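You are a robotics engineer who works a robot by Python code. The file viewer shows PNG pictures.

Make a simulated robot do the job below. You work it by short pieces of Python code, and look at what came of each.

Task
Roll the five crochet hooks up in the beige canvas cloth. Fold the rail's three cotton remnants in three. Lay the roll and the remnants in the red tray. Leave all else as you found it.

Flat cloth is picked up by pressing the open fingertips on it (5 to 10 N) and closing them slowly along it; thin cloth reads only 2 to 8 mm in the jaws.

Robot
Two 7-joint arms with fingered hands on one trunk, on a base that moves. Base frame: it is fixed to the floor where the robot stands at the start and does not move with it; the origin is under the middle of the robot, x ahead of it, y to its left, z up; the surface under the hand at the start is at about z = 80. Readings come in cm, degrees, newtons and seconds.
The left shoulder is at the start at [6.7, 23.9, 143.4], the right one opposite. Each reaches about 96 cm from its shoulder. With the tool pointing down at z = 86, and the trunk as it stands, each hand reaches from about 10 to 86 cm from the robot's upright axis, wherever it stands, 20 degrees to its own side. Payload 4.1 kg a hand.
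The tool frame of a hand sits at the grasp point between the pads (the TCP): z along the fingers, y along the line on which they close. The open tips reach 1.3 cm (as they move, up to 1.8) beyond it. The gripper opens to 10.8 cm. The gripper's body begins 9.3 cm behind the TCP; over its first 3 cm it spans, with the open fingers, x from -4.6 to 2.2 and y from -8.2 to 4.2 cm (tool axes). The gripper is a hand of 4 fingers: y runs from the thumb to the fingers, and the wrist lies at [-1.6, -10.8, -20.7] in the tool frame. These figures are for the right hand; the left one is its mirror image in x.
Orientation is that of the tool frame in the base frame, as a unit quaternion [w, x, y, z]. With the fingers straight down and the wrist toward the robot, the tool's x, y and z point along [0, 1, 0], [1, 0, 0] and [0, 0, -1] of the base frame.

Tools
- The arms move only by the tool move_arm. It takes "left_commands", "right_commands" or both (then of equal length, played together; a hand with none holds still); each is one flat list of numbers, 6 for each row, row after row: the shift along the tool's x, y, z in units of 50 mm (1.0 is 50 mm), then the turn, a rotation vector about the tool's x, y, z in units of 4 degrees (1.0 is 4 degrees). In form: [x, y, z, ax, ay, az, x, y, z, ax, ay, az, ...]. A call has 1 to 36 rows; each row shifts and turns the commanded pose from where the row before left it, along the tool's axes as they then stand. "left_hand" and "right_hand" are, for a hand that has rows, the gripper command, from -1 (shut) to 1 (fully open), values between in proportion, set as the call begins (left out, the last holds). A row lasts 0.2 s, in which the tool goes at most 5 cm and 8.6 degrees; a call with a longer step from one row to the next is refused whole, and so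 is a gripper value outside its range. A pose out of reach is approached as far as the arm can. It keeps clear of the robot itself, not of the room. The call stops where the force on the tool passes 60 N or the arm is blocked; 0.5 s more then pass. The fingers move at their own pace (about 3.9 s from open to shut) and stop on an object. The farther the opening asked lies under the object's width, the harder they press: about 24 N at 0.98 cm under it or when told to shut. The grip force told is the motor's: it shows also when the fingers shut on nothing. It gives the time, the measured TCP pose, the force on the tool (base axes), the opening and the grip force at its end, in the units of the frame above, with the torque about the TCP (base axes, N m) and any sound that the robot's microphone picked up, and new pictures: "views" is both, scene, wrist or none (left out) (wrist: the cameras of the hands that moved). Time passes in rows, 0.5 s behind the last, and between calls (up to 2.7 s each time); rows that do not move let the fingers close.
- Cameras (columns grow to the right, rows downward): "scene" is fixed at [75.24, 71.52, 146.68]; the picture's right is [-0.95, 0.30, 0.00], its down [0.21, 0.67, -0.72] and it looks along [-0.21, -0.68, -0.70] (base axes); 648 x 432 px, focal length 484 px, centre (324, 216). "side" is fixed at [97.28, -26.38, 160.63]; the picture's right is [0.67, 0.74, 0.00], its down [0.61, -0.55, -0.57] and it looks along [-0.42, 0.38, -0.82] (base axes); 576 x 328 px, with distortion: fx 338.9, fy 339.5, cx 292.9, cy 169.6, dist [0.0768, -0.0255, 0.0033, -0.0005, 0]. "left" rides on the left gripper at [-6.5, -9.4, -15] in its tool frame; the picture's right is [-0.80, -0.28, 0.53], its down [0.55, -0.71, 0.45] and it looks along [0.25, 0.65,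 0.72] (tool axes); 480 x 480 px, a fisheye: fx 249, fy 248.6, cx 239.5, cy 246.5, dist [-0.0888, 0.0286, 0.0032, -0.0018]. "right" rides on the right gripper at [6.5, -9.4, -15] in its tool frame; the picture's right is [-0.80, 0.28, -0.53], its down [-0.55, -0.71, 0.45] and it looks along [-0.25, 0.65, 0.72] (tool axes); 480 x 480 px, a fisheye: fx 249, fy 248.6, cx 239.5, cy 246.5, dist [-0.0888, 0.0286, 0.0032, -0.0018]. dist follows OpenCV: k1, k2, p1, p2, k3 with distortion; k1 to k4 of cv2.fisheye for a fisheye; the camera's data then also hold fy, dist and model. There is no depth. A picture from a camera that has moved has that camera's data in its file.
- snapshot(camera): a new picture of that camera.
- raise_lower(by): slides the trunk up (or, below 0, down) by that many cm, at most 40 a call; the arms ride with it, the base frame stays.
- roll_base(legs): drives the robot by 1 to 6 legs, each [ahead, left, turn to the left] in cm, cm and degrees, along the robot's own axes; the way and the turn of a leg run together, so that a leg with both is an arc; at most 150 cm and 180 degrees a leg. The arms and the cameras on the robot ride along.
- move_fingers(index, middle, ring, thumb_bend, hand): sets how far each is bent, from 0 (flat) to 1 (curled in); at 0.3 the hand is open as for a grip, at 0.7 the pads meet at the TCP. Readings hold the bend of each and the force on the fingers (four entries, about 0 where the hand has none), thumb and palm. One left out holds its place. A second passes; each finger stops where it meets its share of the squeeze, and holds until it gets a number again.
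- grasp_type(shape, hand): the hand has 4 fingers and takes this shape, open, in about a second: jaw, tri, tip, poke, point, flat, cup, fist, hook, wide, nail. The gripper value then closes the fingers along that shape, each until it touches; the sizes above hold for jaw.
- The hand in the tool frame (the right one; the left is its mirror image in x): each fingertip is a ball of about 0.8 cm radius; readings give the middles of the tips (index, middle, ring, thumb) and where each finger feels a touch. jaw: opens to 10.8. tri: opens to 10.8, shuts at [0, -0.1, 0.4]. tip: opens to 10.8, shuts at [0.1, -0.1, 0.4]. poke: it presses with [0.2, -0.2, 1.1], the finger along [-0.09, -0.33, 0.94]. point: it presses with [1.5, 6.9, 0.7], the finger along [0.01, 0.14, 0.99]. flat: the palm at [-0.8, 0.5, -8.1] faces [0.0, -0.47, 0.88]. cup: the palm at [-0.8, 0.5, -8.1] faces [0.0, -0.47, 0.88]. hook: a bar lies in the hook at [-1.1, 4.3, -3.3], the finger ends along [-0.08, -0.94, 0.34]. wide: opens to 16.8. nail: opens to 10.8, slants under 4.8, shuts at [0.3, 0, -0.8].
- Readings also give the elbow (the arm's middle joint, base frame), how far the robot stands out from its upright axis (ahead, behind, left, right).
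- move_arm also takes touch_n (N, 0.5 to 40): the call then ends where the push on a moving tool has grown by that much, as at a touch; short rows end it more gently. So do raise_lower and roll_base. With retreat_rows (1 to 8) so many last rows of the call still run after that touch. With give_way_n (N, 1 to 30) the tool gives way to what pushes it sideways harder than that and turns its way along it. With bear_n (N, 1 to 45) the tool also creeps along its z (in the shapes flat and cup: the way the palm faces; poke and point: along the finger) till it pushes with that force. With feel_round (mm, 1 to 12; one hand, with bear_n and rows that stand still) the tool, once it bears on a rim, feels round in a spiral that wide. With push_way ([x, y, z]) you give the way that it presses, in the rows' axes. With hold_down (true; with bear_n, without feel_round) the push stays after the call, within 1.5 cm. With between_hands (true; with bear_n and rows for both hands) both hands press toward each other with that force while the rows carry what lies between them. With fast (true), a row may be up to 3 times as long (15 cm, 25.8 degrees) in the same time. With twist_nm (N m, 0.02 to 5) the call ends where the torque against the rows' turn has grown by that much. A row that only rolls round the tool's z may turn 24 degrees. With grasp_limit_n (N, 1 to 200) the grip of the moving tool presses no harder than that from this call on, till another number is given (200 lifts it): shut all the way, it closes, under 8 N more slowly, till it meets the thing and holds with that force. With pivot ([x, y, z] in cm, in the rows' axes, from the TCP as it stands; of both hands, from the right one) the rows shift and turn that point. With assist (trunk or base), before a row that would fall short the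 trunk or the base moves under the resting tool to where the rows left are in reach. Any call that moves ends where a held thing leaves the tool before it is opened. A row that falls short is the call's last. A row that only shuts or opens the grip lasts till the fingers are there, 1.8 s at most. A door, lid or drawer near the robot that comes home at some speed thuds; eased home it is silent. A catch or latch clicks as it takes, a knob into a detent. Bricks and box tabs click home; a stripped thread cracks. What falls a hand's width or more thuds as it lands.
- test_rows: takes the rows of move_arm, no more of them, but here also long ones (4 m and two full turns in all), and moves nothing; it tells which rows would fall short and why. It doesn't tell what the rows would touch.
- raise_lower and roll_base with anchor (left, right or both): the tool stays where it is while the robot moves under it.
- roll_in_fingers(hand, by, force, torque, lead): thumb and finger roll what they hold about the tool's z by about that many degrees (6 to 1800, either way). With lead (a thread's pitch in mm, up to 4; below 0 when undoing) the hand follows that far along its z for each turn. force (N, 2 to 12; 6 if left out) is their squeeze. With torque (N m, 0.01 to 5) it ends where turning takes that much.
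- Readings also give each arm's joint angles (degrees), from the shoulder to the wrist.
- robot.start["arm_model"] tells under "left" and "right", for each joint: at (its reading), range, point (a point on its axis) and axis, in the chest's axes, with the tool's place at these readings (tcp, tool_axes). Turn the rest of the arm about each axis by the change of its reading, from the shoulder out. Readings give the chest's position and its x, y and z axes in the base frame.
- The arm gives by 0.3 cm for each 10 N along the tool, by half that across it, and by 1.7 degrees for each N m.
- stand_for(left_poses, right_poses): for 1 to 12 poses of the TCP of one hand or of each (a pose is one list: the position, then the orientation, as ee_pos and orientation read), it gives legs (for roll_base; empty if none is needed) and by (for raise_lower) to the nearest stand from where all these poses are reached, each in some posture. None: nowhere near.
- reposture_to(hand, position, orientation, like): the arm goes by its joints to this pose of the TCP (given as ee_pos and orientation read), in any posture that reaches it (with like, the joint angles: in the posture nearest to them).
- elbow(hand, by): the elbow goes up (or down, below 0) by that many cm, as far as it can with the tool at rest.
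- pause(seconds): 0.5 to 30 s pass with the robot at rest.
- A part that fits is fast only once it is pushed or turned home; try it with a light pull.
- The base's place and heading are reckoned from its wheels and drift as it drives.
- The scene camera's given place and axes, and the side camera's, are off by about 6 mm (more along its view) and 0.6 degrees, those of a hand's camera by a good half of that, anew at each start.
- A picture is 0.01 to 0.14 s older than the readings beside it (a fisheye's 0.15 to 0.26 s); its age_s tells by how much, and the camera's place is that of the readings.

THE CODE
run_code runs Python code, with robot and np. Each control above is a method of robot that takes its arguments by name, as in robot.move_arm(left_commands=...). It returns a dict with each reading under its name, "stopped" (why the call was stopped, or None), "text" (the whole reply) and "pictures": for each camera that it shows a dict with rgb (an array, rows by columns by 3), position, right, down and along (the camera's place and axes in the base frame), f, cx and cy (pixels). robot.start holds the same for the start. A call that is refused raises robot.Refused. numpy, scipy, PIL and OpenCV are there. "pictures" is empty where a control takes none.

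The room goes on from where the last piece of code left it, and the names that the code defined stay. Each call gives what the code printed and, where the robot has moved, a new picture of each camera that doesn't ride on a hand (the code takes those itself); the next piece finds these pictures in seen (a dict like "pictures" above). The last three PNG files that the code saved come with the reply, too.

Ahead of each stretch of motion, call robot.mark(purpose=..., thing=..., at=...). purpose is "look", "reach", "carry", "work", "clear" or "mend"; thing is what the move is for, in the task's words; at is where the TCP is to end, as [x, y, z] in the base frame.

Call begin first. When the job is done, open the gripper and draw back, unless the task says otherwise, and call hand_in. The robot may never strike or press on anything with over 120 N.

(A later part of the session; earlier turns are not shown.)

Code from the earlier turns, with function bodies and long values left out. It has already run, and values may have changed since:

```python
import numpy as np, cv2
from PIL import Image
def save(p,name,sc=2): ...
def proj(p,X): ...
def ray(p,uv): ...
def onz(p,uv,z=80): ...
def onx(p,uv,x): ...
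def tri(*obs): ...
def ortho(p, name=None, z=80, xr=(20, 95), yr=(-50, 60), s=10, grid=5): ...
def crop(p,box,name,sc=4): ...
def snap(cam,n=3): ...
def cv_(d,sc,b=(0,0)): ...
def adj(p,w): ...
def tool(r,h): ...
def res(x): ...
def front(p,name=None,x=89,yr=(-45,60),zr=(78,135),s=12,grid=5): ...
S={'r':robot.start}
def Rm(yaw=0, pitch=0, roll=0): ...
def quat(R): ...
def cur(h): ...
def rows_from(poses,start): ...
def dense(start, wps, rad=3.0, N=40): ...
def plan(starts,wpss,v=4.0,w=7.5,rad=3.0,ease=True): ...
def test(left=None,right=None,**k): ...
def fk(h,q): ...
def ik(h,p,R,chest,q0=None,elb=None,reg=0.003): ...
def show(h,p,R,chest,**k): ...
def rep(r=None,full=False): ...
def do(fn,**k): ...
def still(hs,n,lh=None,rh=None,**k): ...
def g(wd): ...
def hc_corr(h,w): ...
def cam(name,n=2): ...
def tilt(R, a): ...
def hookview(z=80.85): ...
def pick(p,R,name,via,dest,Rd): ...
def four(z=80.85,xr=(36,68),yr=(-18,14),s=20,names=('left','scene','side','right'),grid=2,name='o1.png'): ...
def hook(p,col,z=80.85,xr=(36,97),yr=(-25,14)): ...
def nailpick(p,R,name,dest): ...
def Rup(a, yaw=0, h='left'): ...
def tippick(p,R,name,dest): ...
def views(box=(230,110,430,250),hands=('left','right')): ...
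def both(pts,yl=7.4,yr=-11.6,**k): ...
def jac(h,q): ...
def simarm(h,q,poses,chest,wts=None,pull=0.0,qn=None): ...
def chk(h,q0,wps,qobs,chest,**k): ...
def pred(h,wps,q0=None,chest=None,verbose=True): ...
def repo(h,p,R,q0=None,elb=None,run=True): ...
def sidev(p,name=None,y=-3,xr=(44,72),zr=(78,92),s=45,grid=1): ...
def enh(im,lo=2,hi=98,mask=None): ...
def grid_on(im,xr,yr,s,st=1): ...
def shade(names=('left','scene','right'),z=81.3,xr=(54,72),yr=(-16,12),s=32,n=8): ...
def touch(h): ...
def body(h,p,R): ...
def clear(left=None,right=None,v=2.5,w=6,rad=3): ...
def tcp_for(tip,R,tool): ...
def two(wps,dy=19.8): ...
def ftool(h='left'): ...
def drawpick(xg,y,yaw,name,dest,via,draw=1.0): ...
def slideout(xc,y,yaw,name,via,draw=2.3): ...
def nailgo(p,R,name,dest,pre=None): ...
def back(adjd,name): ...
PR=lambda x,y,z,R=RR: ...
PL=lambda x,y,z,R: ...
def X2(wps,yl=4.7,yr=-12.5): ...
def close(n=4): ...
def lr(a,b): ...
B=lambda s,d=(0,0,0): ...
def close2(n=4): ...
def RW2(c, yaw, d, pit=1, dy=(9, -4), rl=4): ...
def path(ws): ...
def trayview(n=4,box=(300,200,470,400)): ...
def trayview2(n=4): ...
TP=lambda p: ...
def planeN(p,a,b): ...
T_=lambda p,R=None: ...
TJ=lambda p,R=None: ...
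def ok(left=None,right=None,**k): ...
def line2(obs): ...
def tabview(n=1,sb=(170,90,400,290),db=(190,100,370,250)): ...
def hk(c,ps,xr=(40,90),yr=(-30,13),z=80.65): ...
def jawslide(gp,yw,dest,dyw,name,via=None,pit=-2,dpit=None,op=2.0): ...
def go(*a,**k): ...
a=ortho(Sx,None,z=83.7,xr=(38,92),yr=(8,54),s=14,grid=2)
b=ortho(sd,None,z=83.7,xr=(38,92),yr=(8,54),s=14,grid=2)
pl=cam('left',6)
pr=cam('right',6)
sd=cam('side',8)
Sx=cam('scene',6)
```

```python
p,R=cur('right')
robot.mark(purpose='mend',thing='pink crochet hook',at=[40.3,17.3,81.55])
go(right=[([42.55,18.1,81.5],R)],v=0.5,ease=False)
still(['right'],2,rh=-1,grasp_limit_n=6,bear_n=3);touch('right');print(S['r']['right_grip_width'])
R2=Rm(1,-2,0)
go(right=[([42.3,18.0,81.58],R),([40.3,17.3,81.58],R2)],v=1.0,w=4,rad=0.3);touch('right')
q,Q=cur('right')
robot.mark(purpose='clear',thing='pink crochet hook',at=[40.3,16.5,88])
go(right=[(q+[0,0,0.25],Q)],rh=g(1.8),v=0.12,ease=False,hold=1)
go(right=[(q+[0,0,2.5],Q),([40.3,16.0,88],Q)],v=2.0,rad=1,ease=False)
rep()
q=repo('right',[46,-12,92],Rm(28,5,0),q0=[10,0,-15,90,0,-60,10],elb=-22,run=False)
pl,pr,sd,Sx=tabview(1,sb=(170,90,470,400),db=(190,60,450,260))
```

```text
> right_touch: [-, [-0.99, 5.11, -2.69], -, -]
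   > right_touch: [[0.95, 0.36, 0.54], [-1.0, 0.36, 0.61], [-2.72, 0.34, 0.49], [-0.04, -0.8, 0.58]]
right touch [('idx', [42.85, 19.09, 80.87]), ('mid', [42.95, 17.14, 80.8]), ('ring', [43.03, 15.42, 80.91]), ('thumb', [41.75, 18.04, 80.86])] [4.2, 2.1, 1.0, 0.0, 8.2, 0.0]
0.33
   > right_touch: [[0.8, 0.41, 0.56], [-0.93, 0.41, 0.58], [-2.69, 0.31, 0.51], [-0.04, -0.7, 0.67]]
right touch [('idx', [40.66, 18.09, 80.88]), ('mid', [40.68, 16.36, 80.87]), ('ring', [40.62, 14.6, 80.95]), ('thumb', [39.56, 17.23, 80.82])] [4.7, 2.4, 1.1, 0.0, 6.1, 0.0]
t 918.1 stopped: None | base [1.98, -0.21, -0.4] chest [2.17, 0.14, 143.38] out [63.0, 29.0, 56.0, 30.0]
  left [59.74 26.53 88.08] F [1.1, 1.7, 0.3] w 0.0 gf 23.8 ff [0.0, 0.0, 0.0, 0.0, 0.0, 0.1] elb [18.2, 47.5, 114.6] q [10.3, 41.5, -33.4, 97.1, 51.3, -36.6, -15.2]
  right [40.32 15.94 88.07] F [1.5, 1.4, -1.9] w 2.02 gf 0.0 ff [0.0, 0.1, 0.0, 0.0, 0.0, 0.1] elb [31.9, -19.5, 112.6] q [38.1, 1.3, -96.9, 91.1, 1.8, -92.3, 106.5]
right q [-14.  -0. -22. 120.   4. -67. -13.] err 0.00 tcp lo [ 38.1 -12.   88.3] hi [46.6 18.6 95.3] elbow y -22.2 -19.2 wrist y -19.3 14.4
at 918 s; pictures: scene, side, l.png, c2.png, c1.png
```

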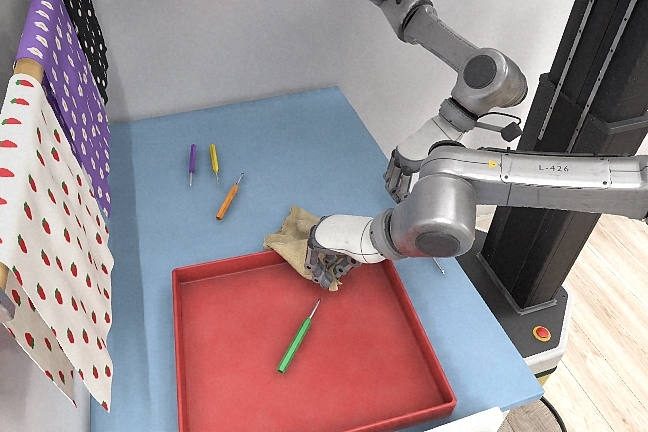

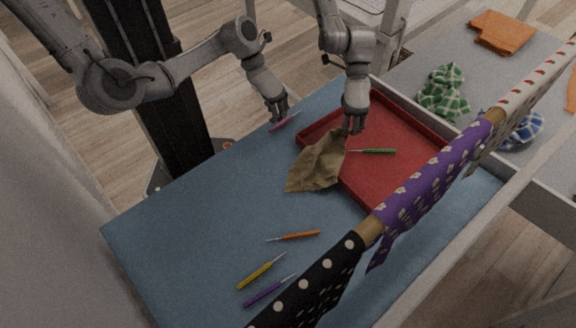

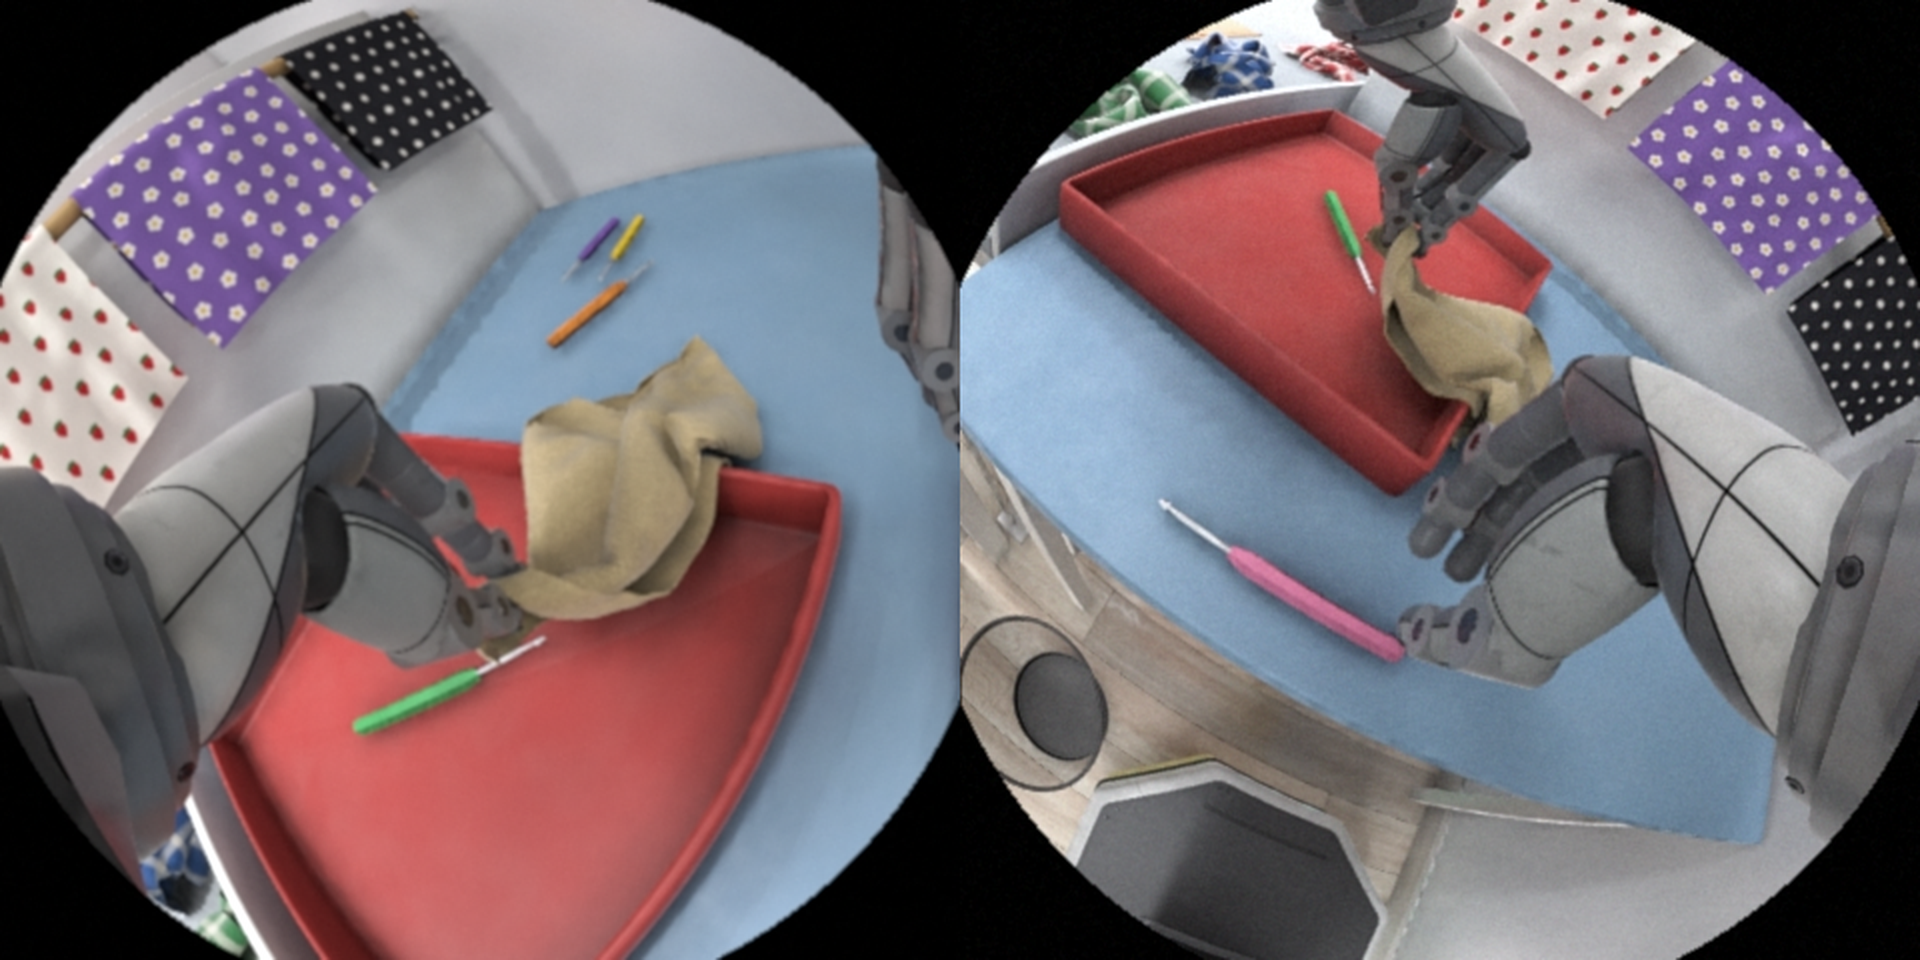

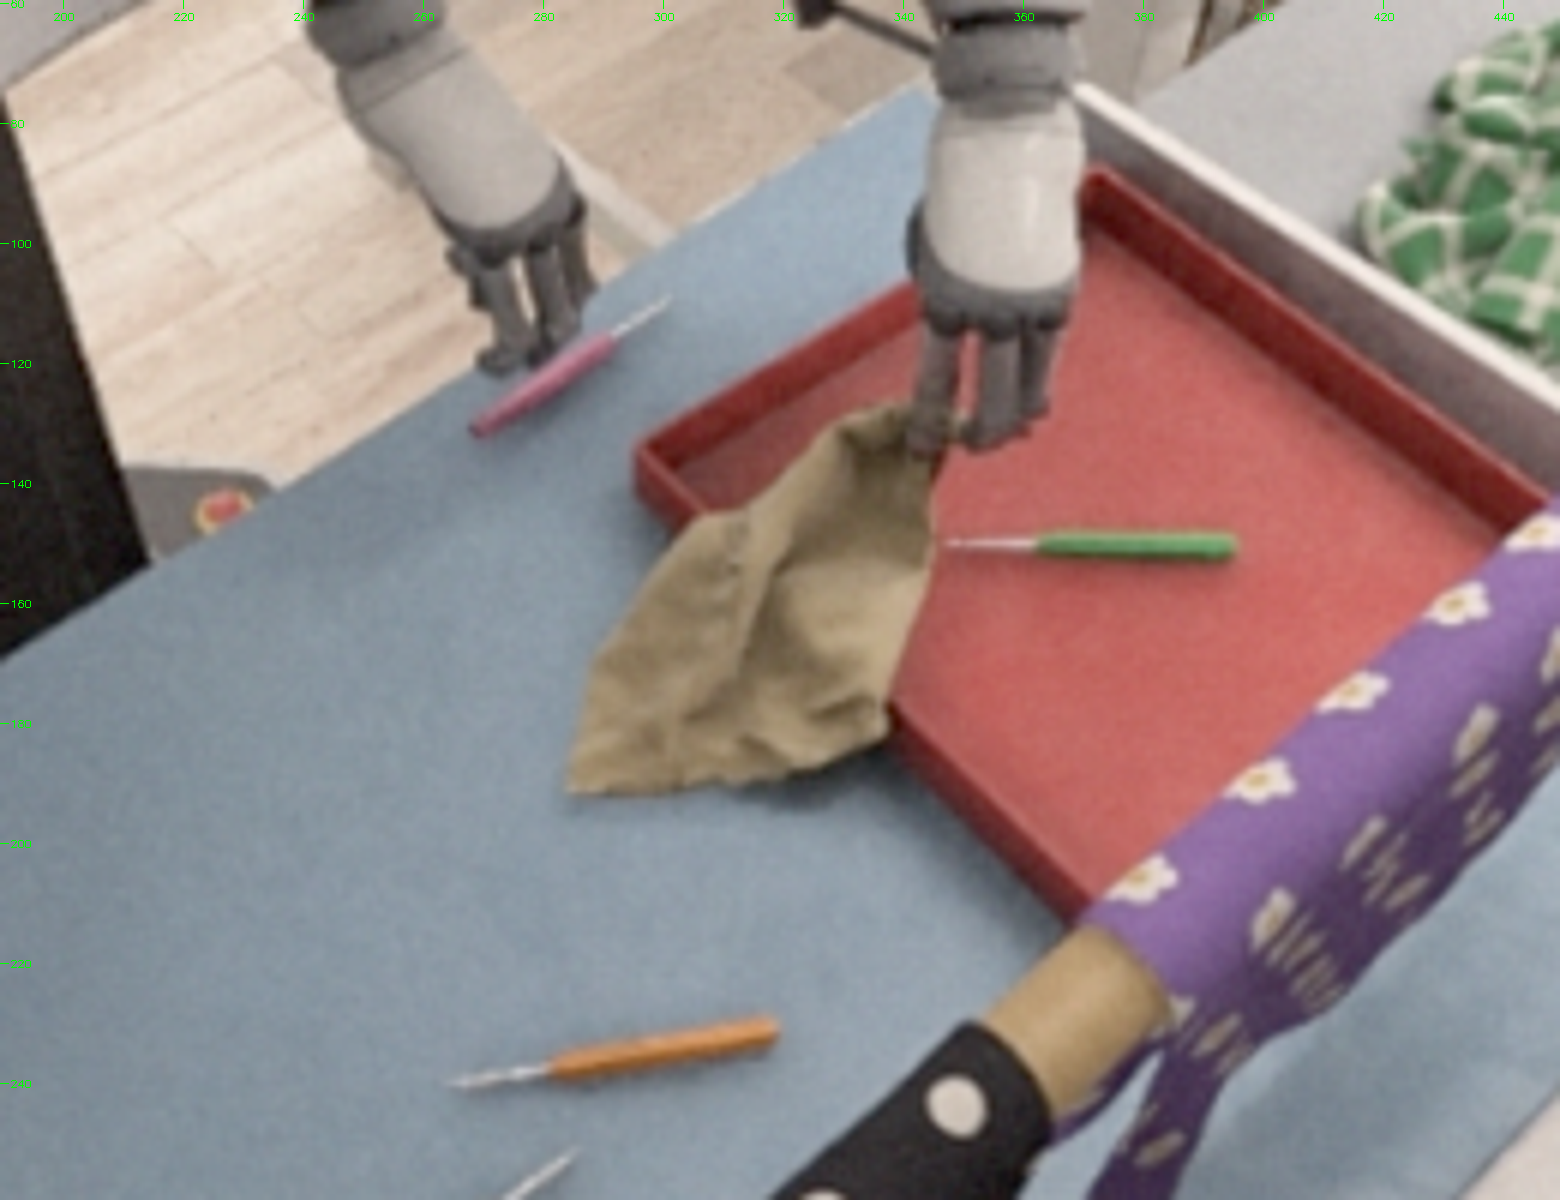

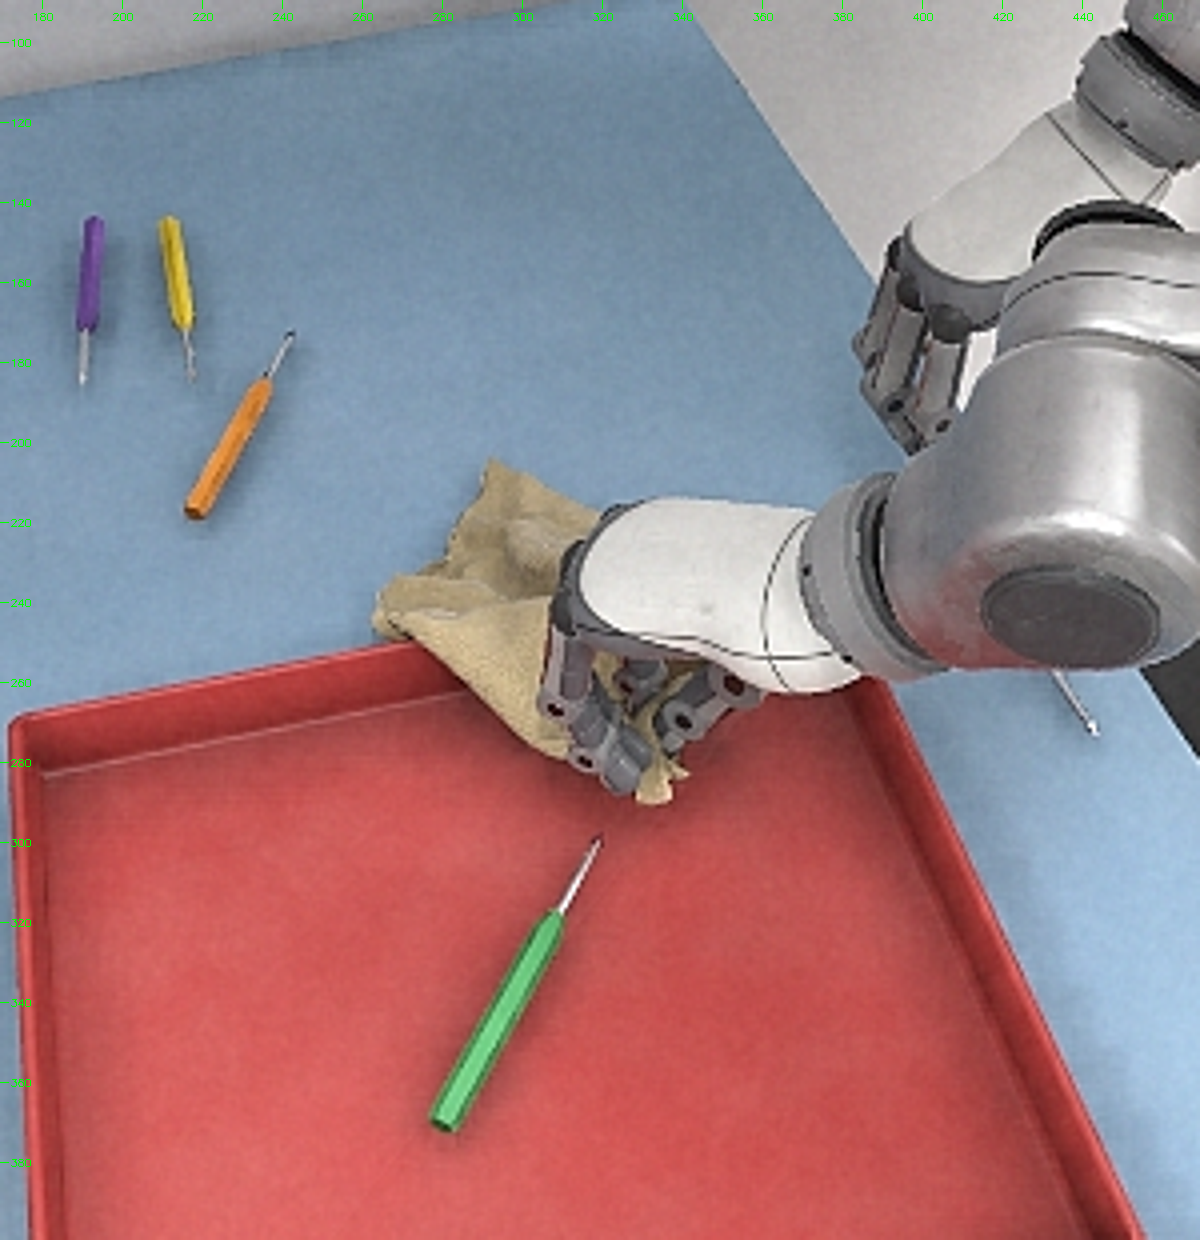

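```python
robot.mark(purpose='reach',thing='free corner of the beige canvas cloth',at=[46,-12,92])
r=repo('right',[46,-12,92],Rm(28,5,0),q0=[10,0,-15,90,0,-60,10],elb=-22);print(r['stopped'])
wl=[([59.3,24,97],Rm(-40,12,0)),([58,15,108],Rm(-35,20,0)),([57,9,113],Rm(-30,25,0))]
clear(wl,None);pred('left',wl)
robot.mark(purpose='mend',thing='beige canvas cloth',at=[57,9,113])
go(left=wl,v=2.2,w=4,rad=5,hold=2);rep()
pl,pr,sd,Sx=tabview(2,sb=(170,90,470,330),db=(190,60,450,260))
```

```text
right q [-14.  -0. -22. 120.   4. -67. -13.] err 0.00 tcp lo [ 38.1 -12.   88.3] hi [46.6 18.6 95.3] elbow y -22.2 -19.2 wrist y -19.3 14.4
None
clear [34.  33.3 32.7 32.2 31.1 29.9 28.7 27.6 26.7 25.9 25.1 24.3 23.6 23.3]
left q [ 11.  22. -32. 132.   9. -67.  19.] elbow [ 19.   36.4 108.4] elbow y range 36.4 48.2 zmin 108.4 wrist y 19.7 37.2 zmin 107.9
t 925.6 stopped: None | base [1.98, -0.21, -0.4] chest [2.04, -0.04, 143.41] out [59.0, 29.0, 44.0, 30.0]
  left [ 56.92   8.83 113.13] F [3.0, 2.0, 0.1] w 0.0 gf 24.3 ff [0.1, 0.0, 0.0, 0.0, 0.0, 0.0] elb [19.1, 36.1, 108.49] q [10.8, 21.9, -31.8, 132.8, 8.6, -67.7, 19.6]
  right [ 45.97 -12.01  92.02] F [0.5, -0.3, -0.5] w 2.05 gf 0.1 ff [0.1, 0.1, 0.0, 0.0, 0.0, 0.1] elb [2.4, -23.1, 105.5] q [-13.7, 0.6, -23.0, 120.4, 3.8, -66.6, -11.4]
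at 926 s; pictures: scene, side, l.png, c2.png, c1.png
```

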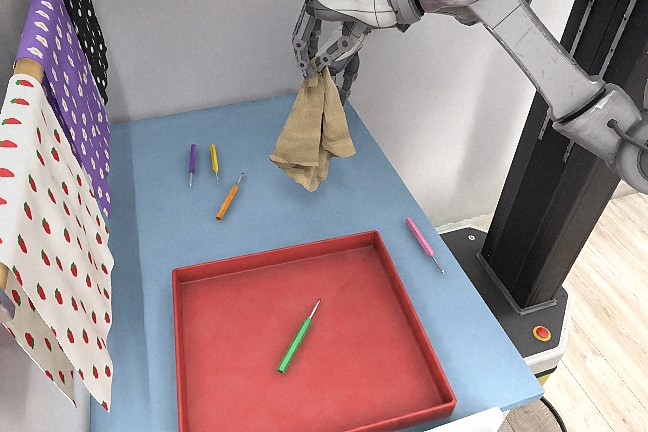

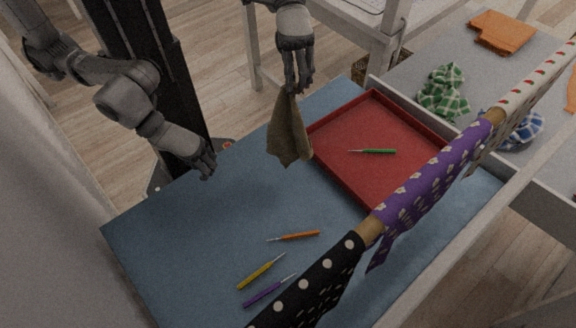

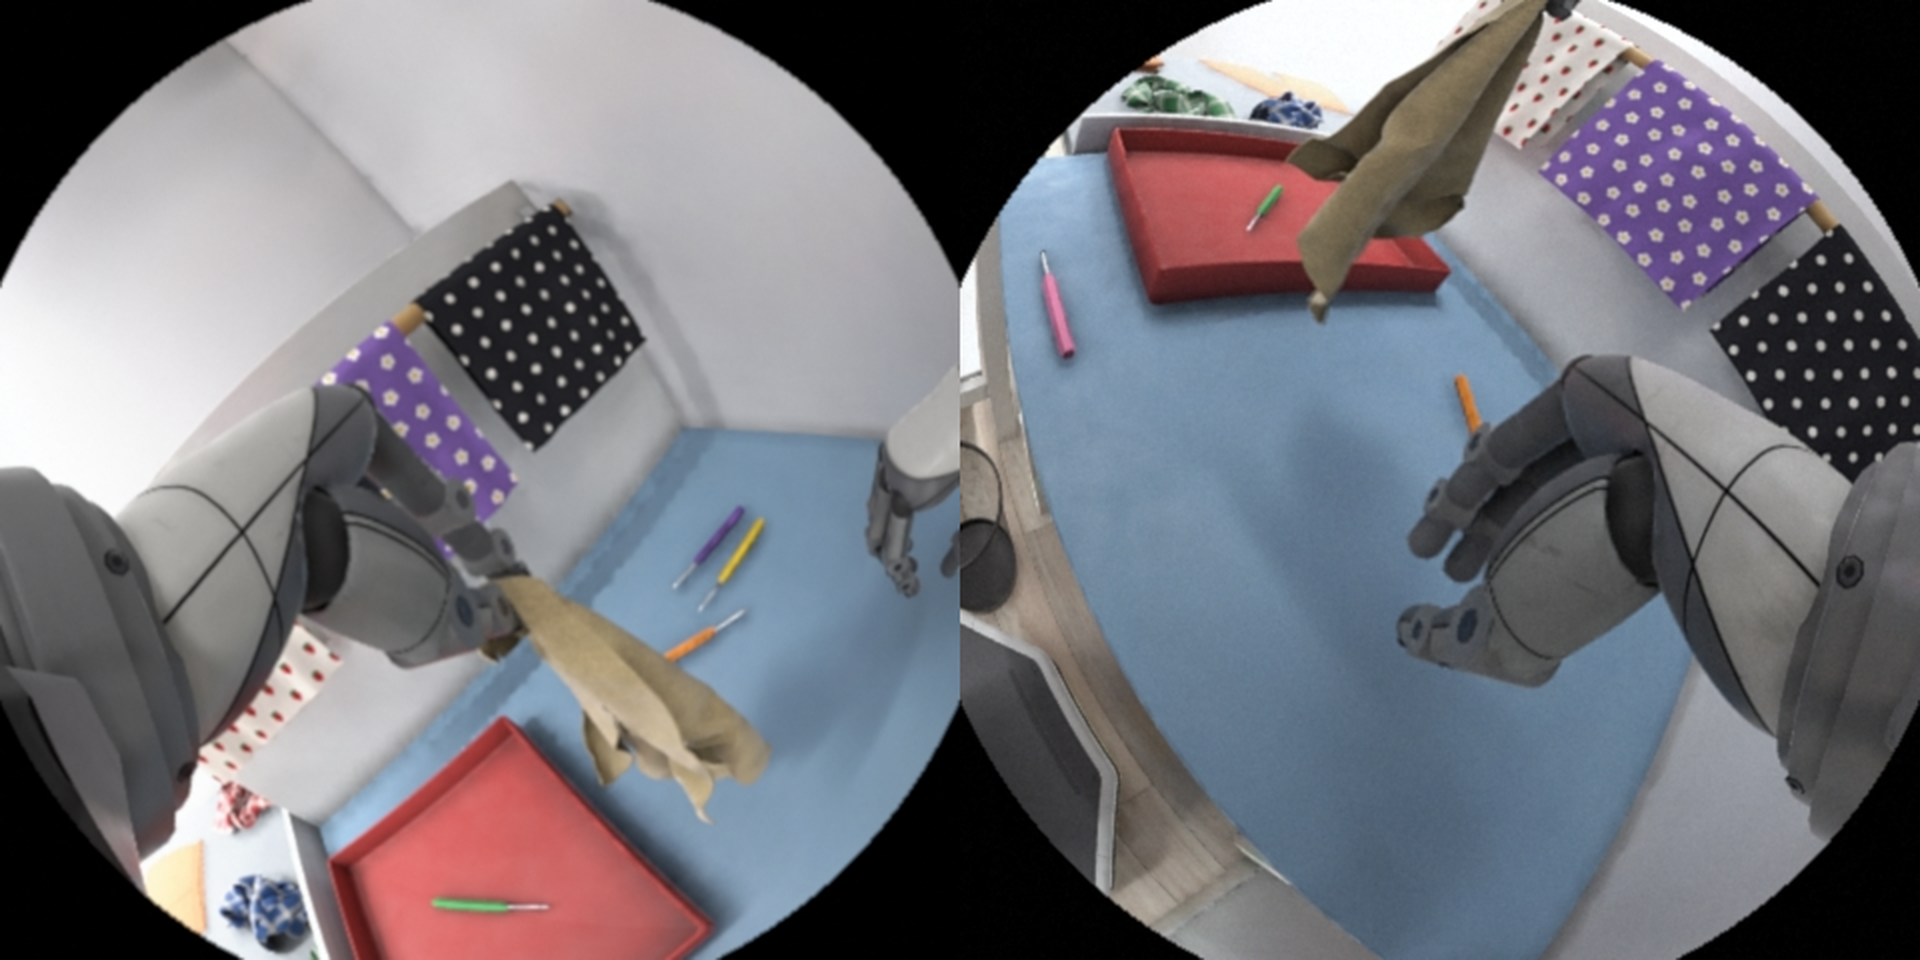

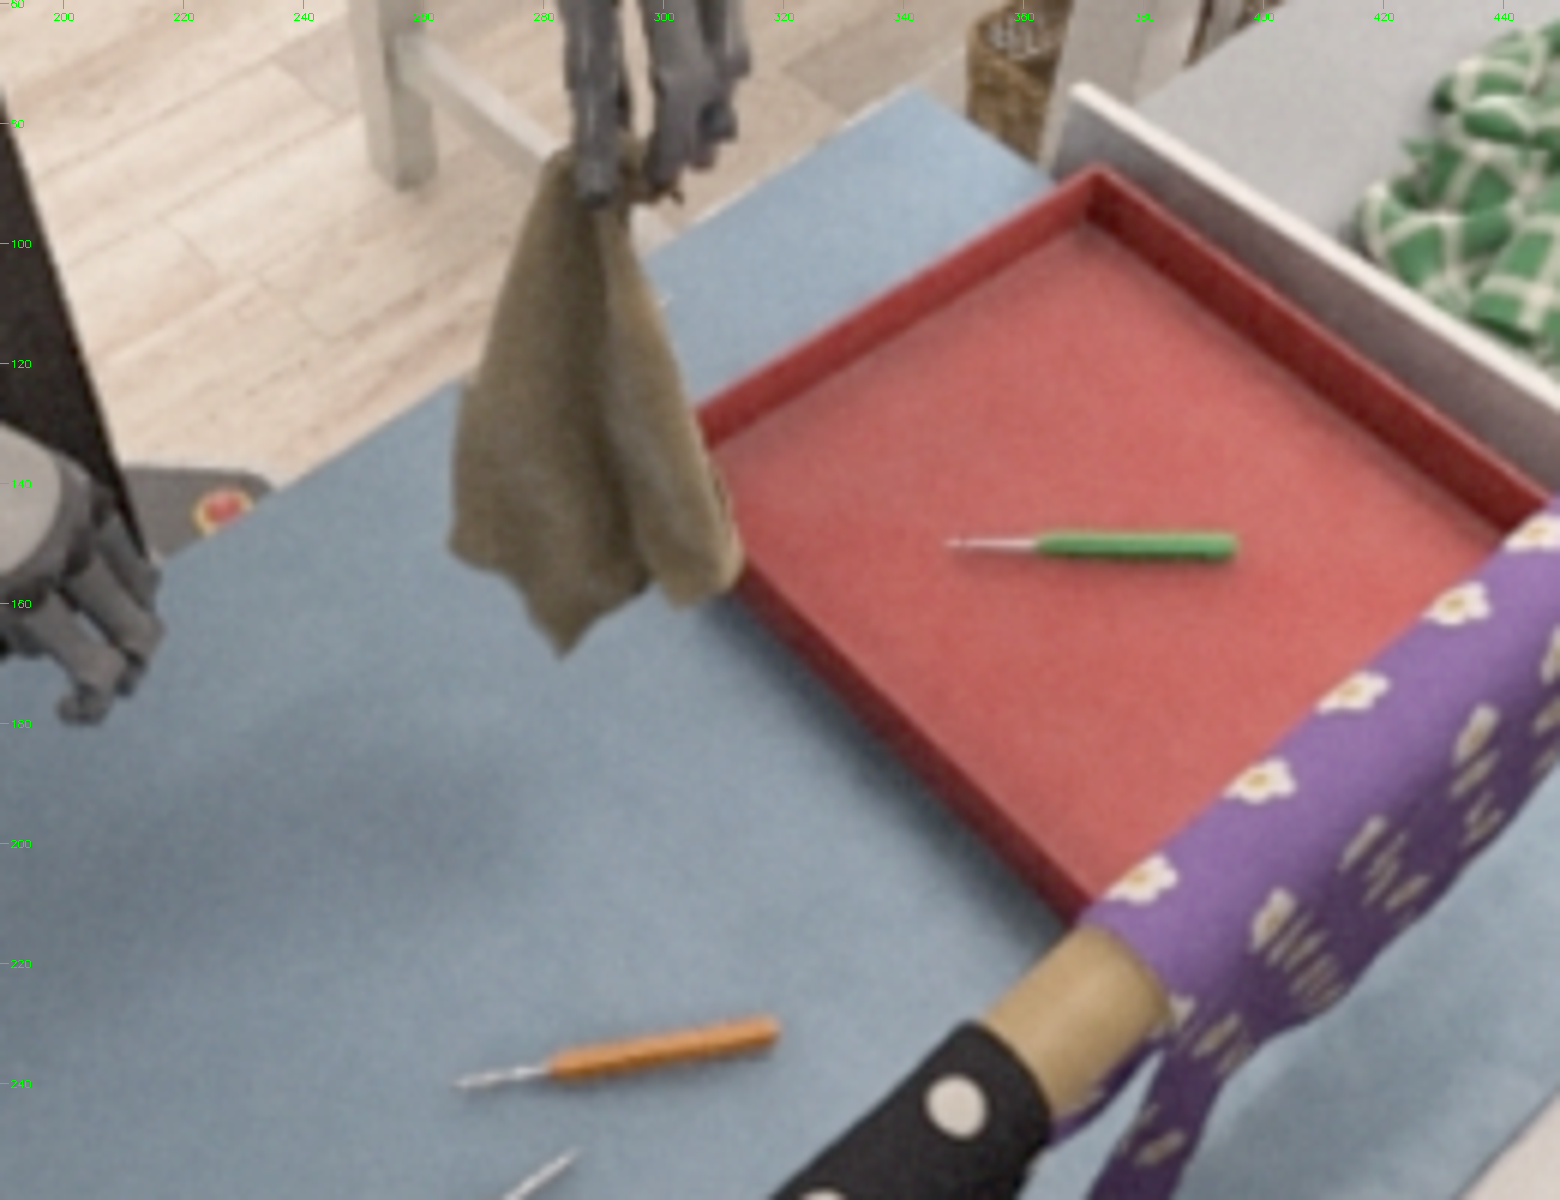

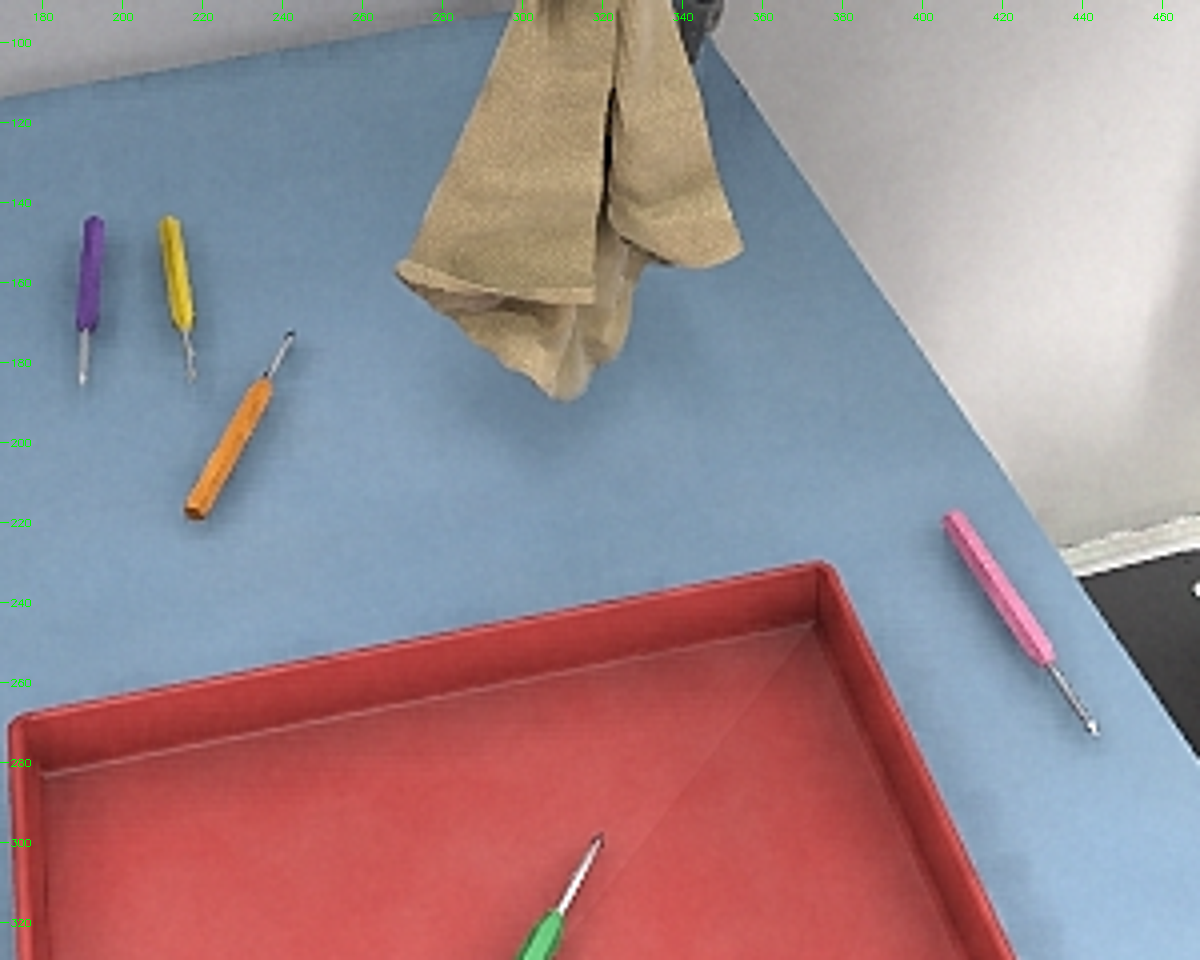

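```python
pl=cam('left',5);pr=cam('right',5);sd=cam('side',8);Sx=cam('scene',5)
crop(pl,(230,270,400,425),'l.png',7)
q=dict(pr);q['rgb']=np.clip((pr['rgb']/255.)**0.7*300,0,255).astype(np.uint8);crop(q,(150,0,310,170),'c2.png',7)
crop(Sx,(255,40,370,200),'c1.png',8)
```

```text
at 928 s; pictures: l.png, c2.png, c1.png
```

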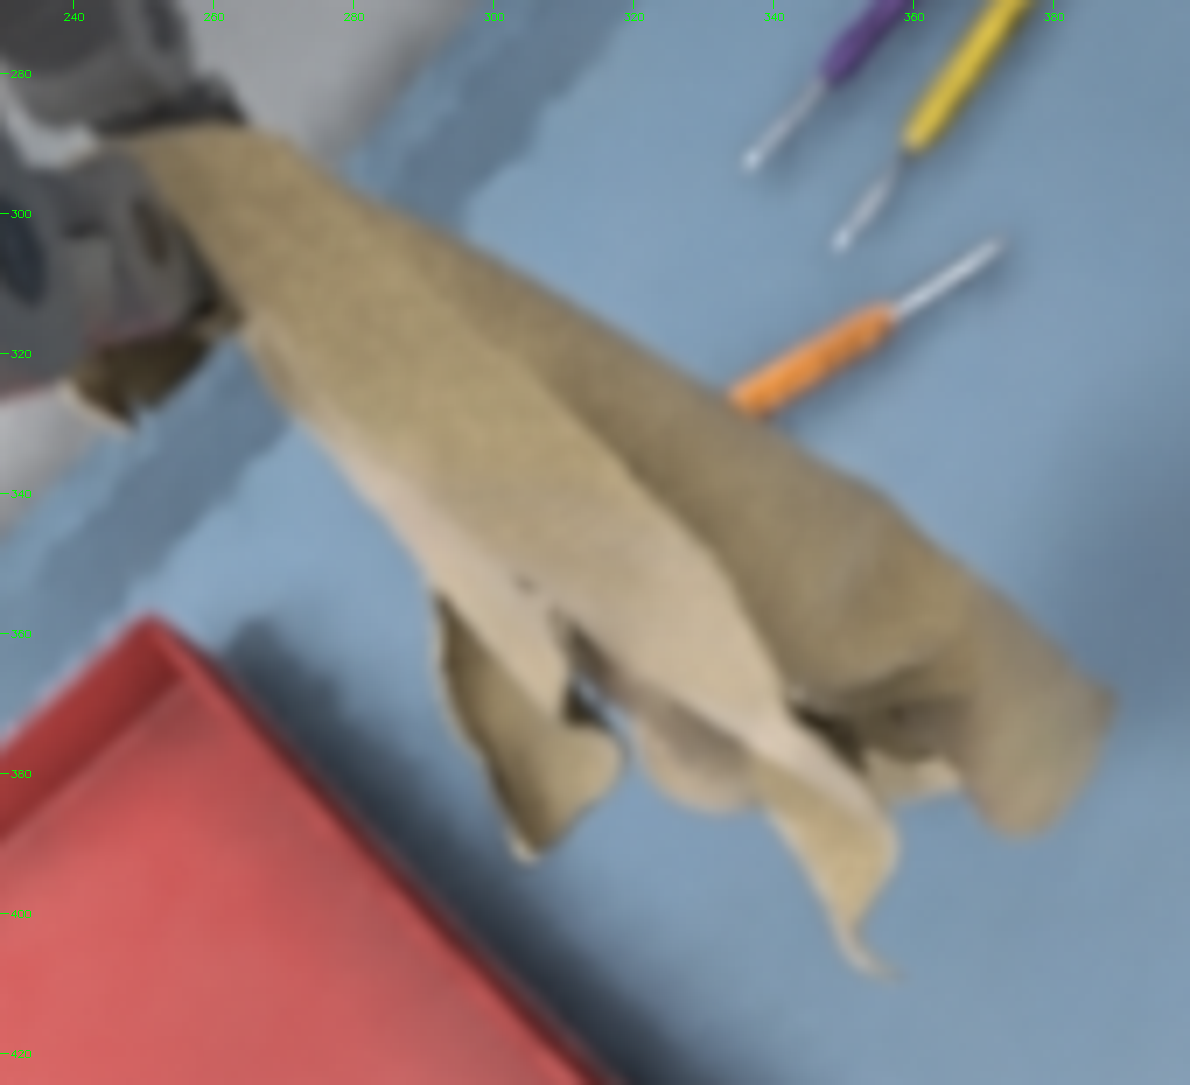

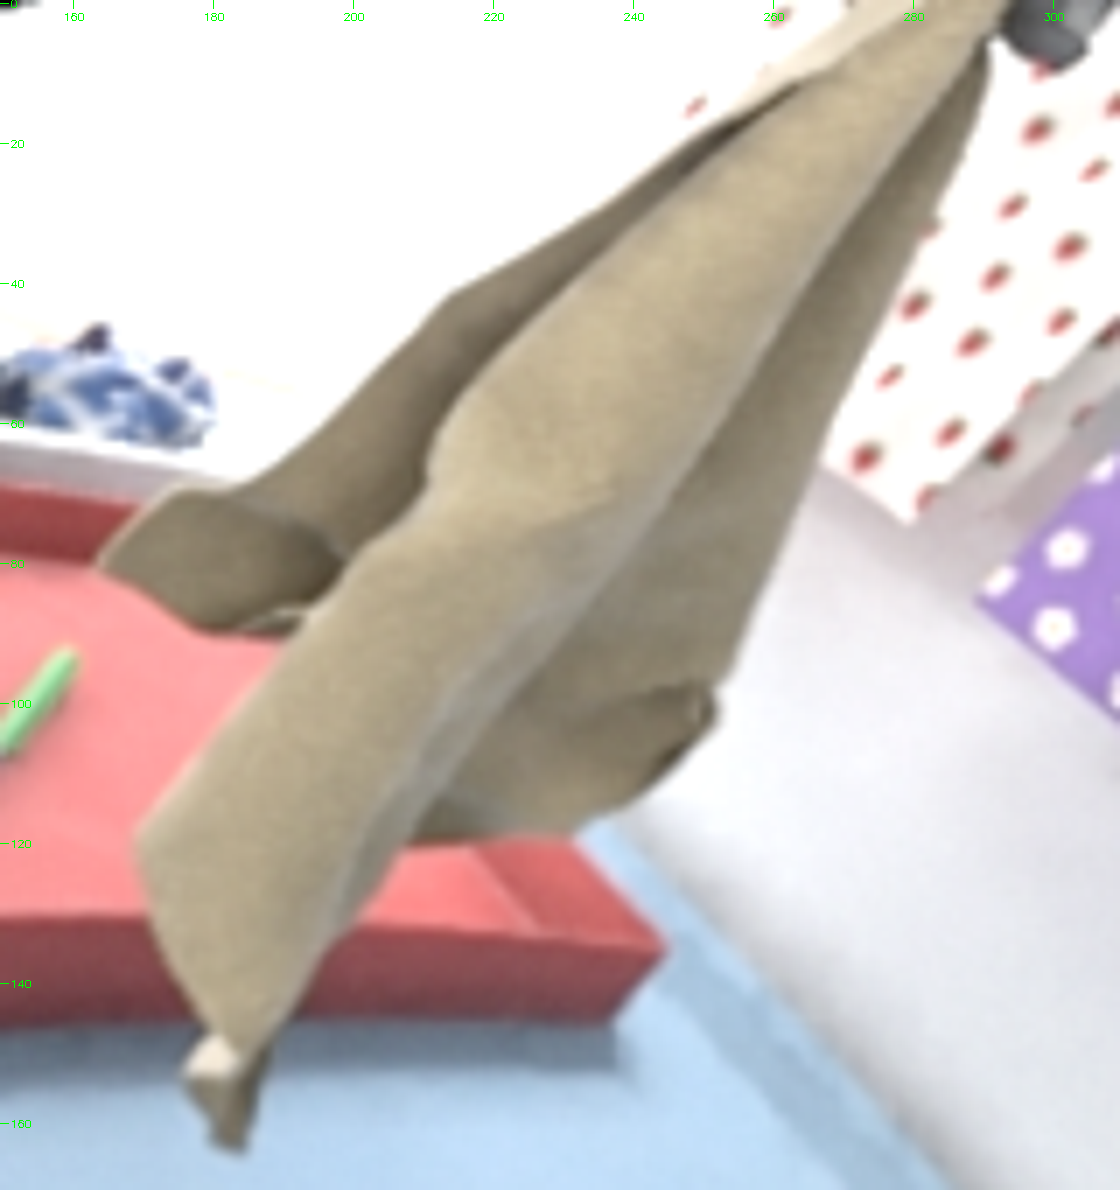

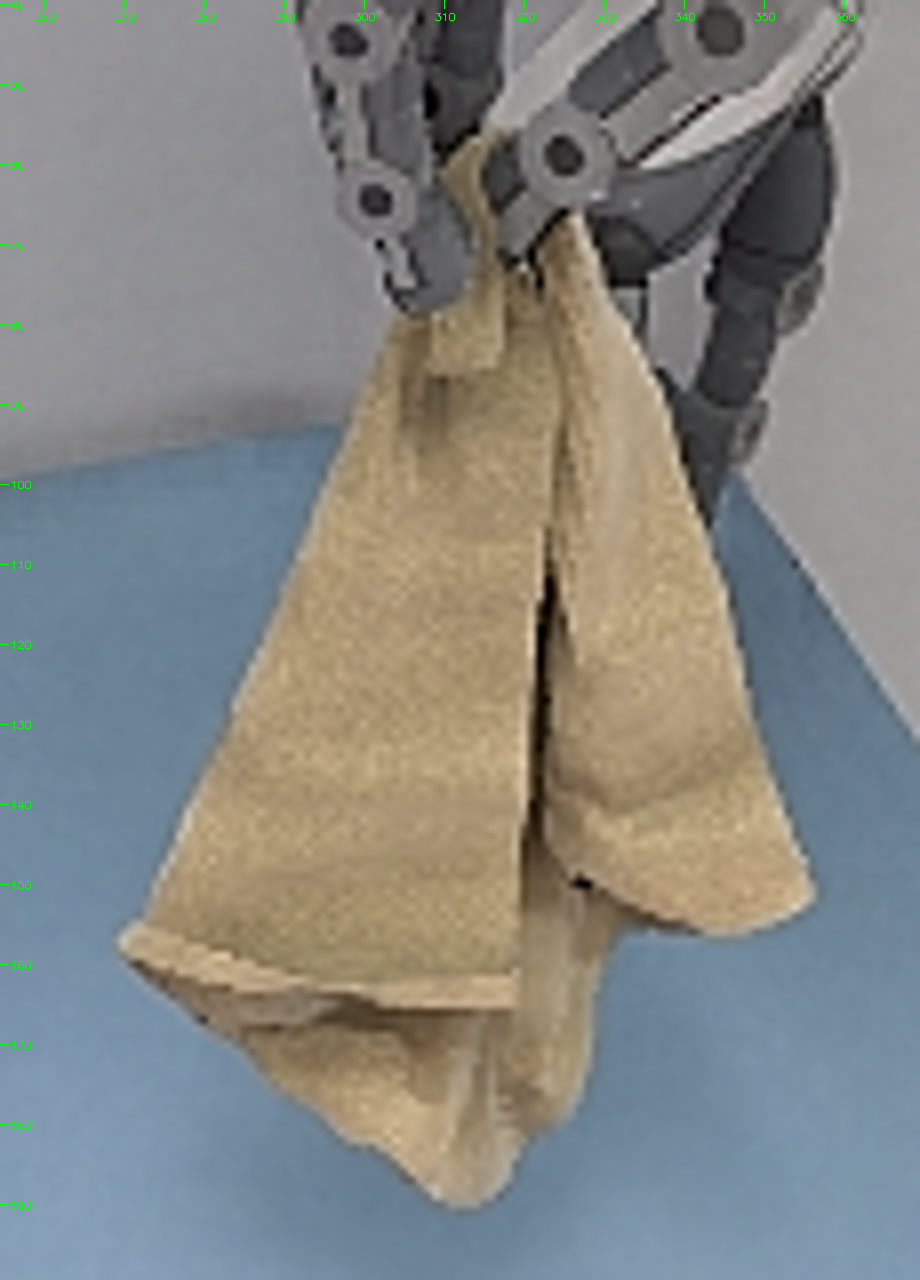

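```python
FS={'S':(Sx,{'sq':(319,164),'a':(356,151),'low':(313,190),'far':(270,157),'b':(326,180),'c':(323,145)}),
    'L':(pl,{'p1':(305,391),'p2':(357,409),'p3':(388,370),'p4':(375,388),'p5':(318,376),'p6':(331,385),'p7':(358,389)}),
    'R':(pr,{'p1':(163,81),'low':(183,163),'k':(169,120),'far':(251,100),'m':(180,90),'n':(176,70)}),
    'D':(sd,{'low':(283,169),'k':(264,151),'f':(303,161),'g':(313,153)})}
import itertools
for (a,(pa,fa)),(b,(pb,fb)) in itertools.combinations(FS.items(),2):
    for na,ua in fa.items():
        for nb,ub in fb.items():
            X,e=tri((pa,ua),(pb,ub))
            if max(e)<0.35 and 80<X[2]<113 and 44<X[0]<70 and -3<X[1]<22: print(a,na,b,nb,X,e,'d',np.linalg.norm(X-cur('left')[0]).round(1))
```

```text
S sq L p1 [57.11 12.04 97.2 ] [0.06, 0.06] d 16.3
S sq L p6 [56.17  9.43 94.88] [0.1, 0.1] d 18.3
S a L p2 [49.99 10.2  96.8 ] [0.04, 0.04] d 17.8
S low L p3 [55.08  1.5  82.01] [0.06, 0.06] d 32.0
S b L p7 [54.54  7.69 89.62] [0.12, 0.12] d 23.7
S c L p5 [55.8   9.77 99.18] [0.18, 0.18] d 14.0
S a R p1 [49.78 10.05 96.59] [0.11, 0.11] d 18.1
S low R low [56.35  5.97 86.13] [0.08, 0.08] d 27.2
S far R far [64.14  8.01 97.16] [0.14, 0.14] d 17.5
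S b R m [55.91 13.15 94.16] [0.32, 0.32] d 19.5
S low D low [56.38  5.58 85.79] [0.08, 0.08] d 27.5
S far D f [63.71  6.2  96.03] [0.23, 0.23] d 18.6
S far D g [64.28  8.61 97.82] [0.05, 0.05] d 17.0
S c D k [53.24  2.34 93.29] [0.04, 0.04] d 21.2
L p2 R p1 [49.98 10.25 96.52] [0.16, 0.16] d 18.1
L p3 R low [52.47  3.15 89.37] [0.03, 0.03] d 24.8
L p4 R k [50.98  6.87 93.06] [0.24, 0.24] d 21.0
L p4 R m [49.94  7.17 96.98] [0.14, 0.14] d 17.7
L p4 R n [48.86  7.65 99.13] [0.23, 0.23] d 16.2
L p7 R m [51.55  8.38 96.44] [0.27, 0.27] d 17.5
L p1 D g [60.84 12.27 91.38] [0.05, 0.05] d 22.4
L p3 D k [51.8   3.42 91.04] [0.13, 0.13] d 23.3
L p5 D f [60.95  9.05 91.08] [0.33, 0.33] d 22.4
L p6 D f [59.56  9.53 88.84] [0.34, 0.34] d 24.4
R low D low [56.4   5.81 85.92] [0.28, 0.28] d 27.4
R k D g [58.47 14.81 87.21] [0.25, 0.25] d 26.6
at 928 s; pictures: none, as the robot has not moved
```

```python
wl=[([56.6,8.5,107.5],Rm(-30,22,0)),([55.0,14,99.5],Rm(-28,16,0)),([53.5,21,93.5],Rm(-25,12,0))]
wr=[([48,-9,91],Rm(26,4,0)),([52,-4,89],Rm(22,3,0)),([55,0.5,87.5],Rm(20,2,0))]
clear(wl,wr);pred('right',wr);pred('left',wl)
robot.mark(purpose='mend',thing='beige canvas cloth',at=[55,0.5,87.5])
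go(left=wl,right=wr,rh=g(2.2),v=1.8,w=4,rad=4,hold=1);rep()
pl,pr,sd,Sx=tabview(2,sb=(220,130,420,330),db=(220,80,380,230))
```

```text
clear [21.9 19.3 16.9 15.  14.8 13.9 12.8 12.1 12.3 12.6 12.8]
right q [  0. -16. -23.  90. -16. -57.   2.] elbow [ 11.8 -12.  107.1] elbow y range -22.1 -12.0 zmin 105.5 wrist y -18.2 -5.0 zmin 107.8
left q [ -3.  30. -29. 115.  14. -48.  14.] elbow [  9.4  41.7 109.4] elbow y range 35.9 41.7 zmin 107.8 wrist y 19.1 28.8 zmin 111.5
t 931.6 stopped: None | base [1.98, -0.21, -0.4] chest [2.09, 0.04, 143.34] out [60.0, 29.0, 50.0, 34.0]
  left [53.56 20.96 93.39] F [1.9, -1.3, -0.5] w 0.0 gf 24.0 ff [0.0, 0.0, 0.0, 0.0, 0.0, 0.1] elb [9.0, 41.6, 109.3] q [-3.8, 29.9, -28.5, 115.8, 13.5, -47.8, 14.2]
  right [55.08  0.49 87.63] F [0.7, -1.3, -1.2] w 2.31 gf 0.1 ff [0.0, 0.0, 0.0, 0.1, 0.1, 0.0] elb [18.7, -26.7, 106.3] q [11.6, 8.0, -48.4, 92.8, -8.8, -61.1, 36.6]
at 932 s; pictures: scene, side, l.png, c2.png, c1.png
```

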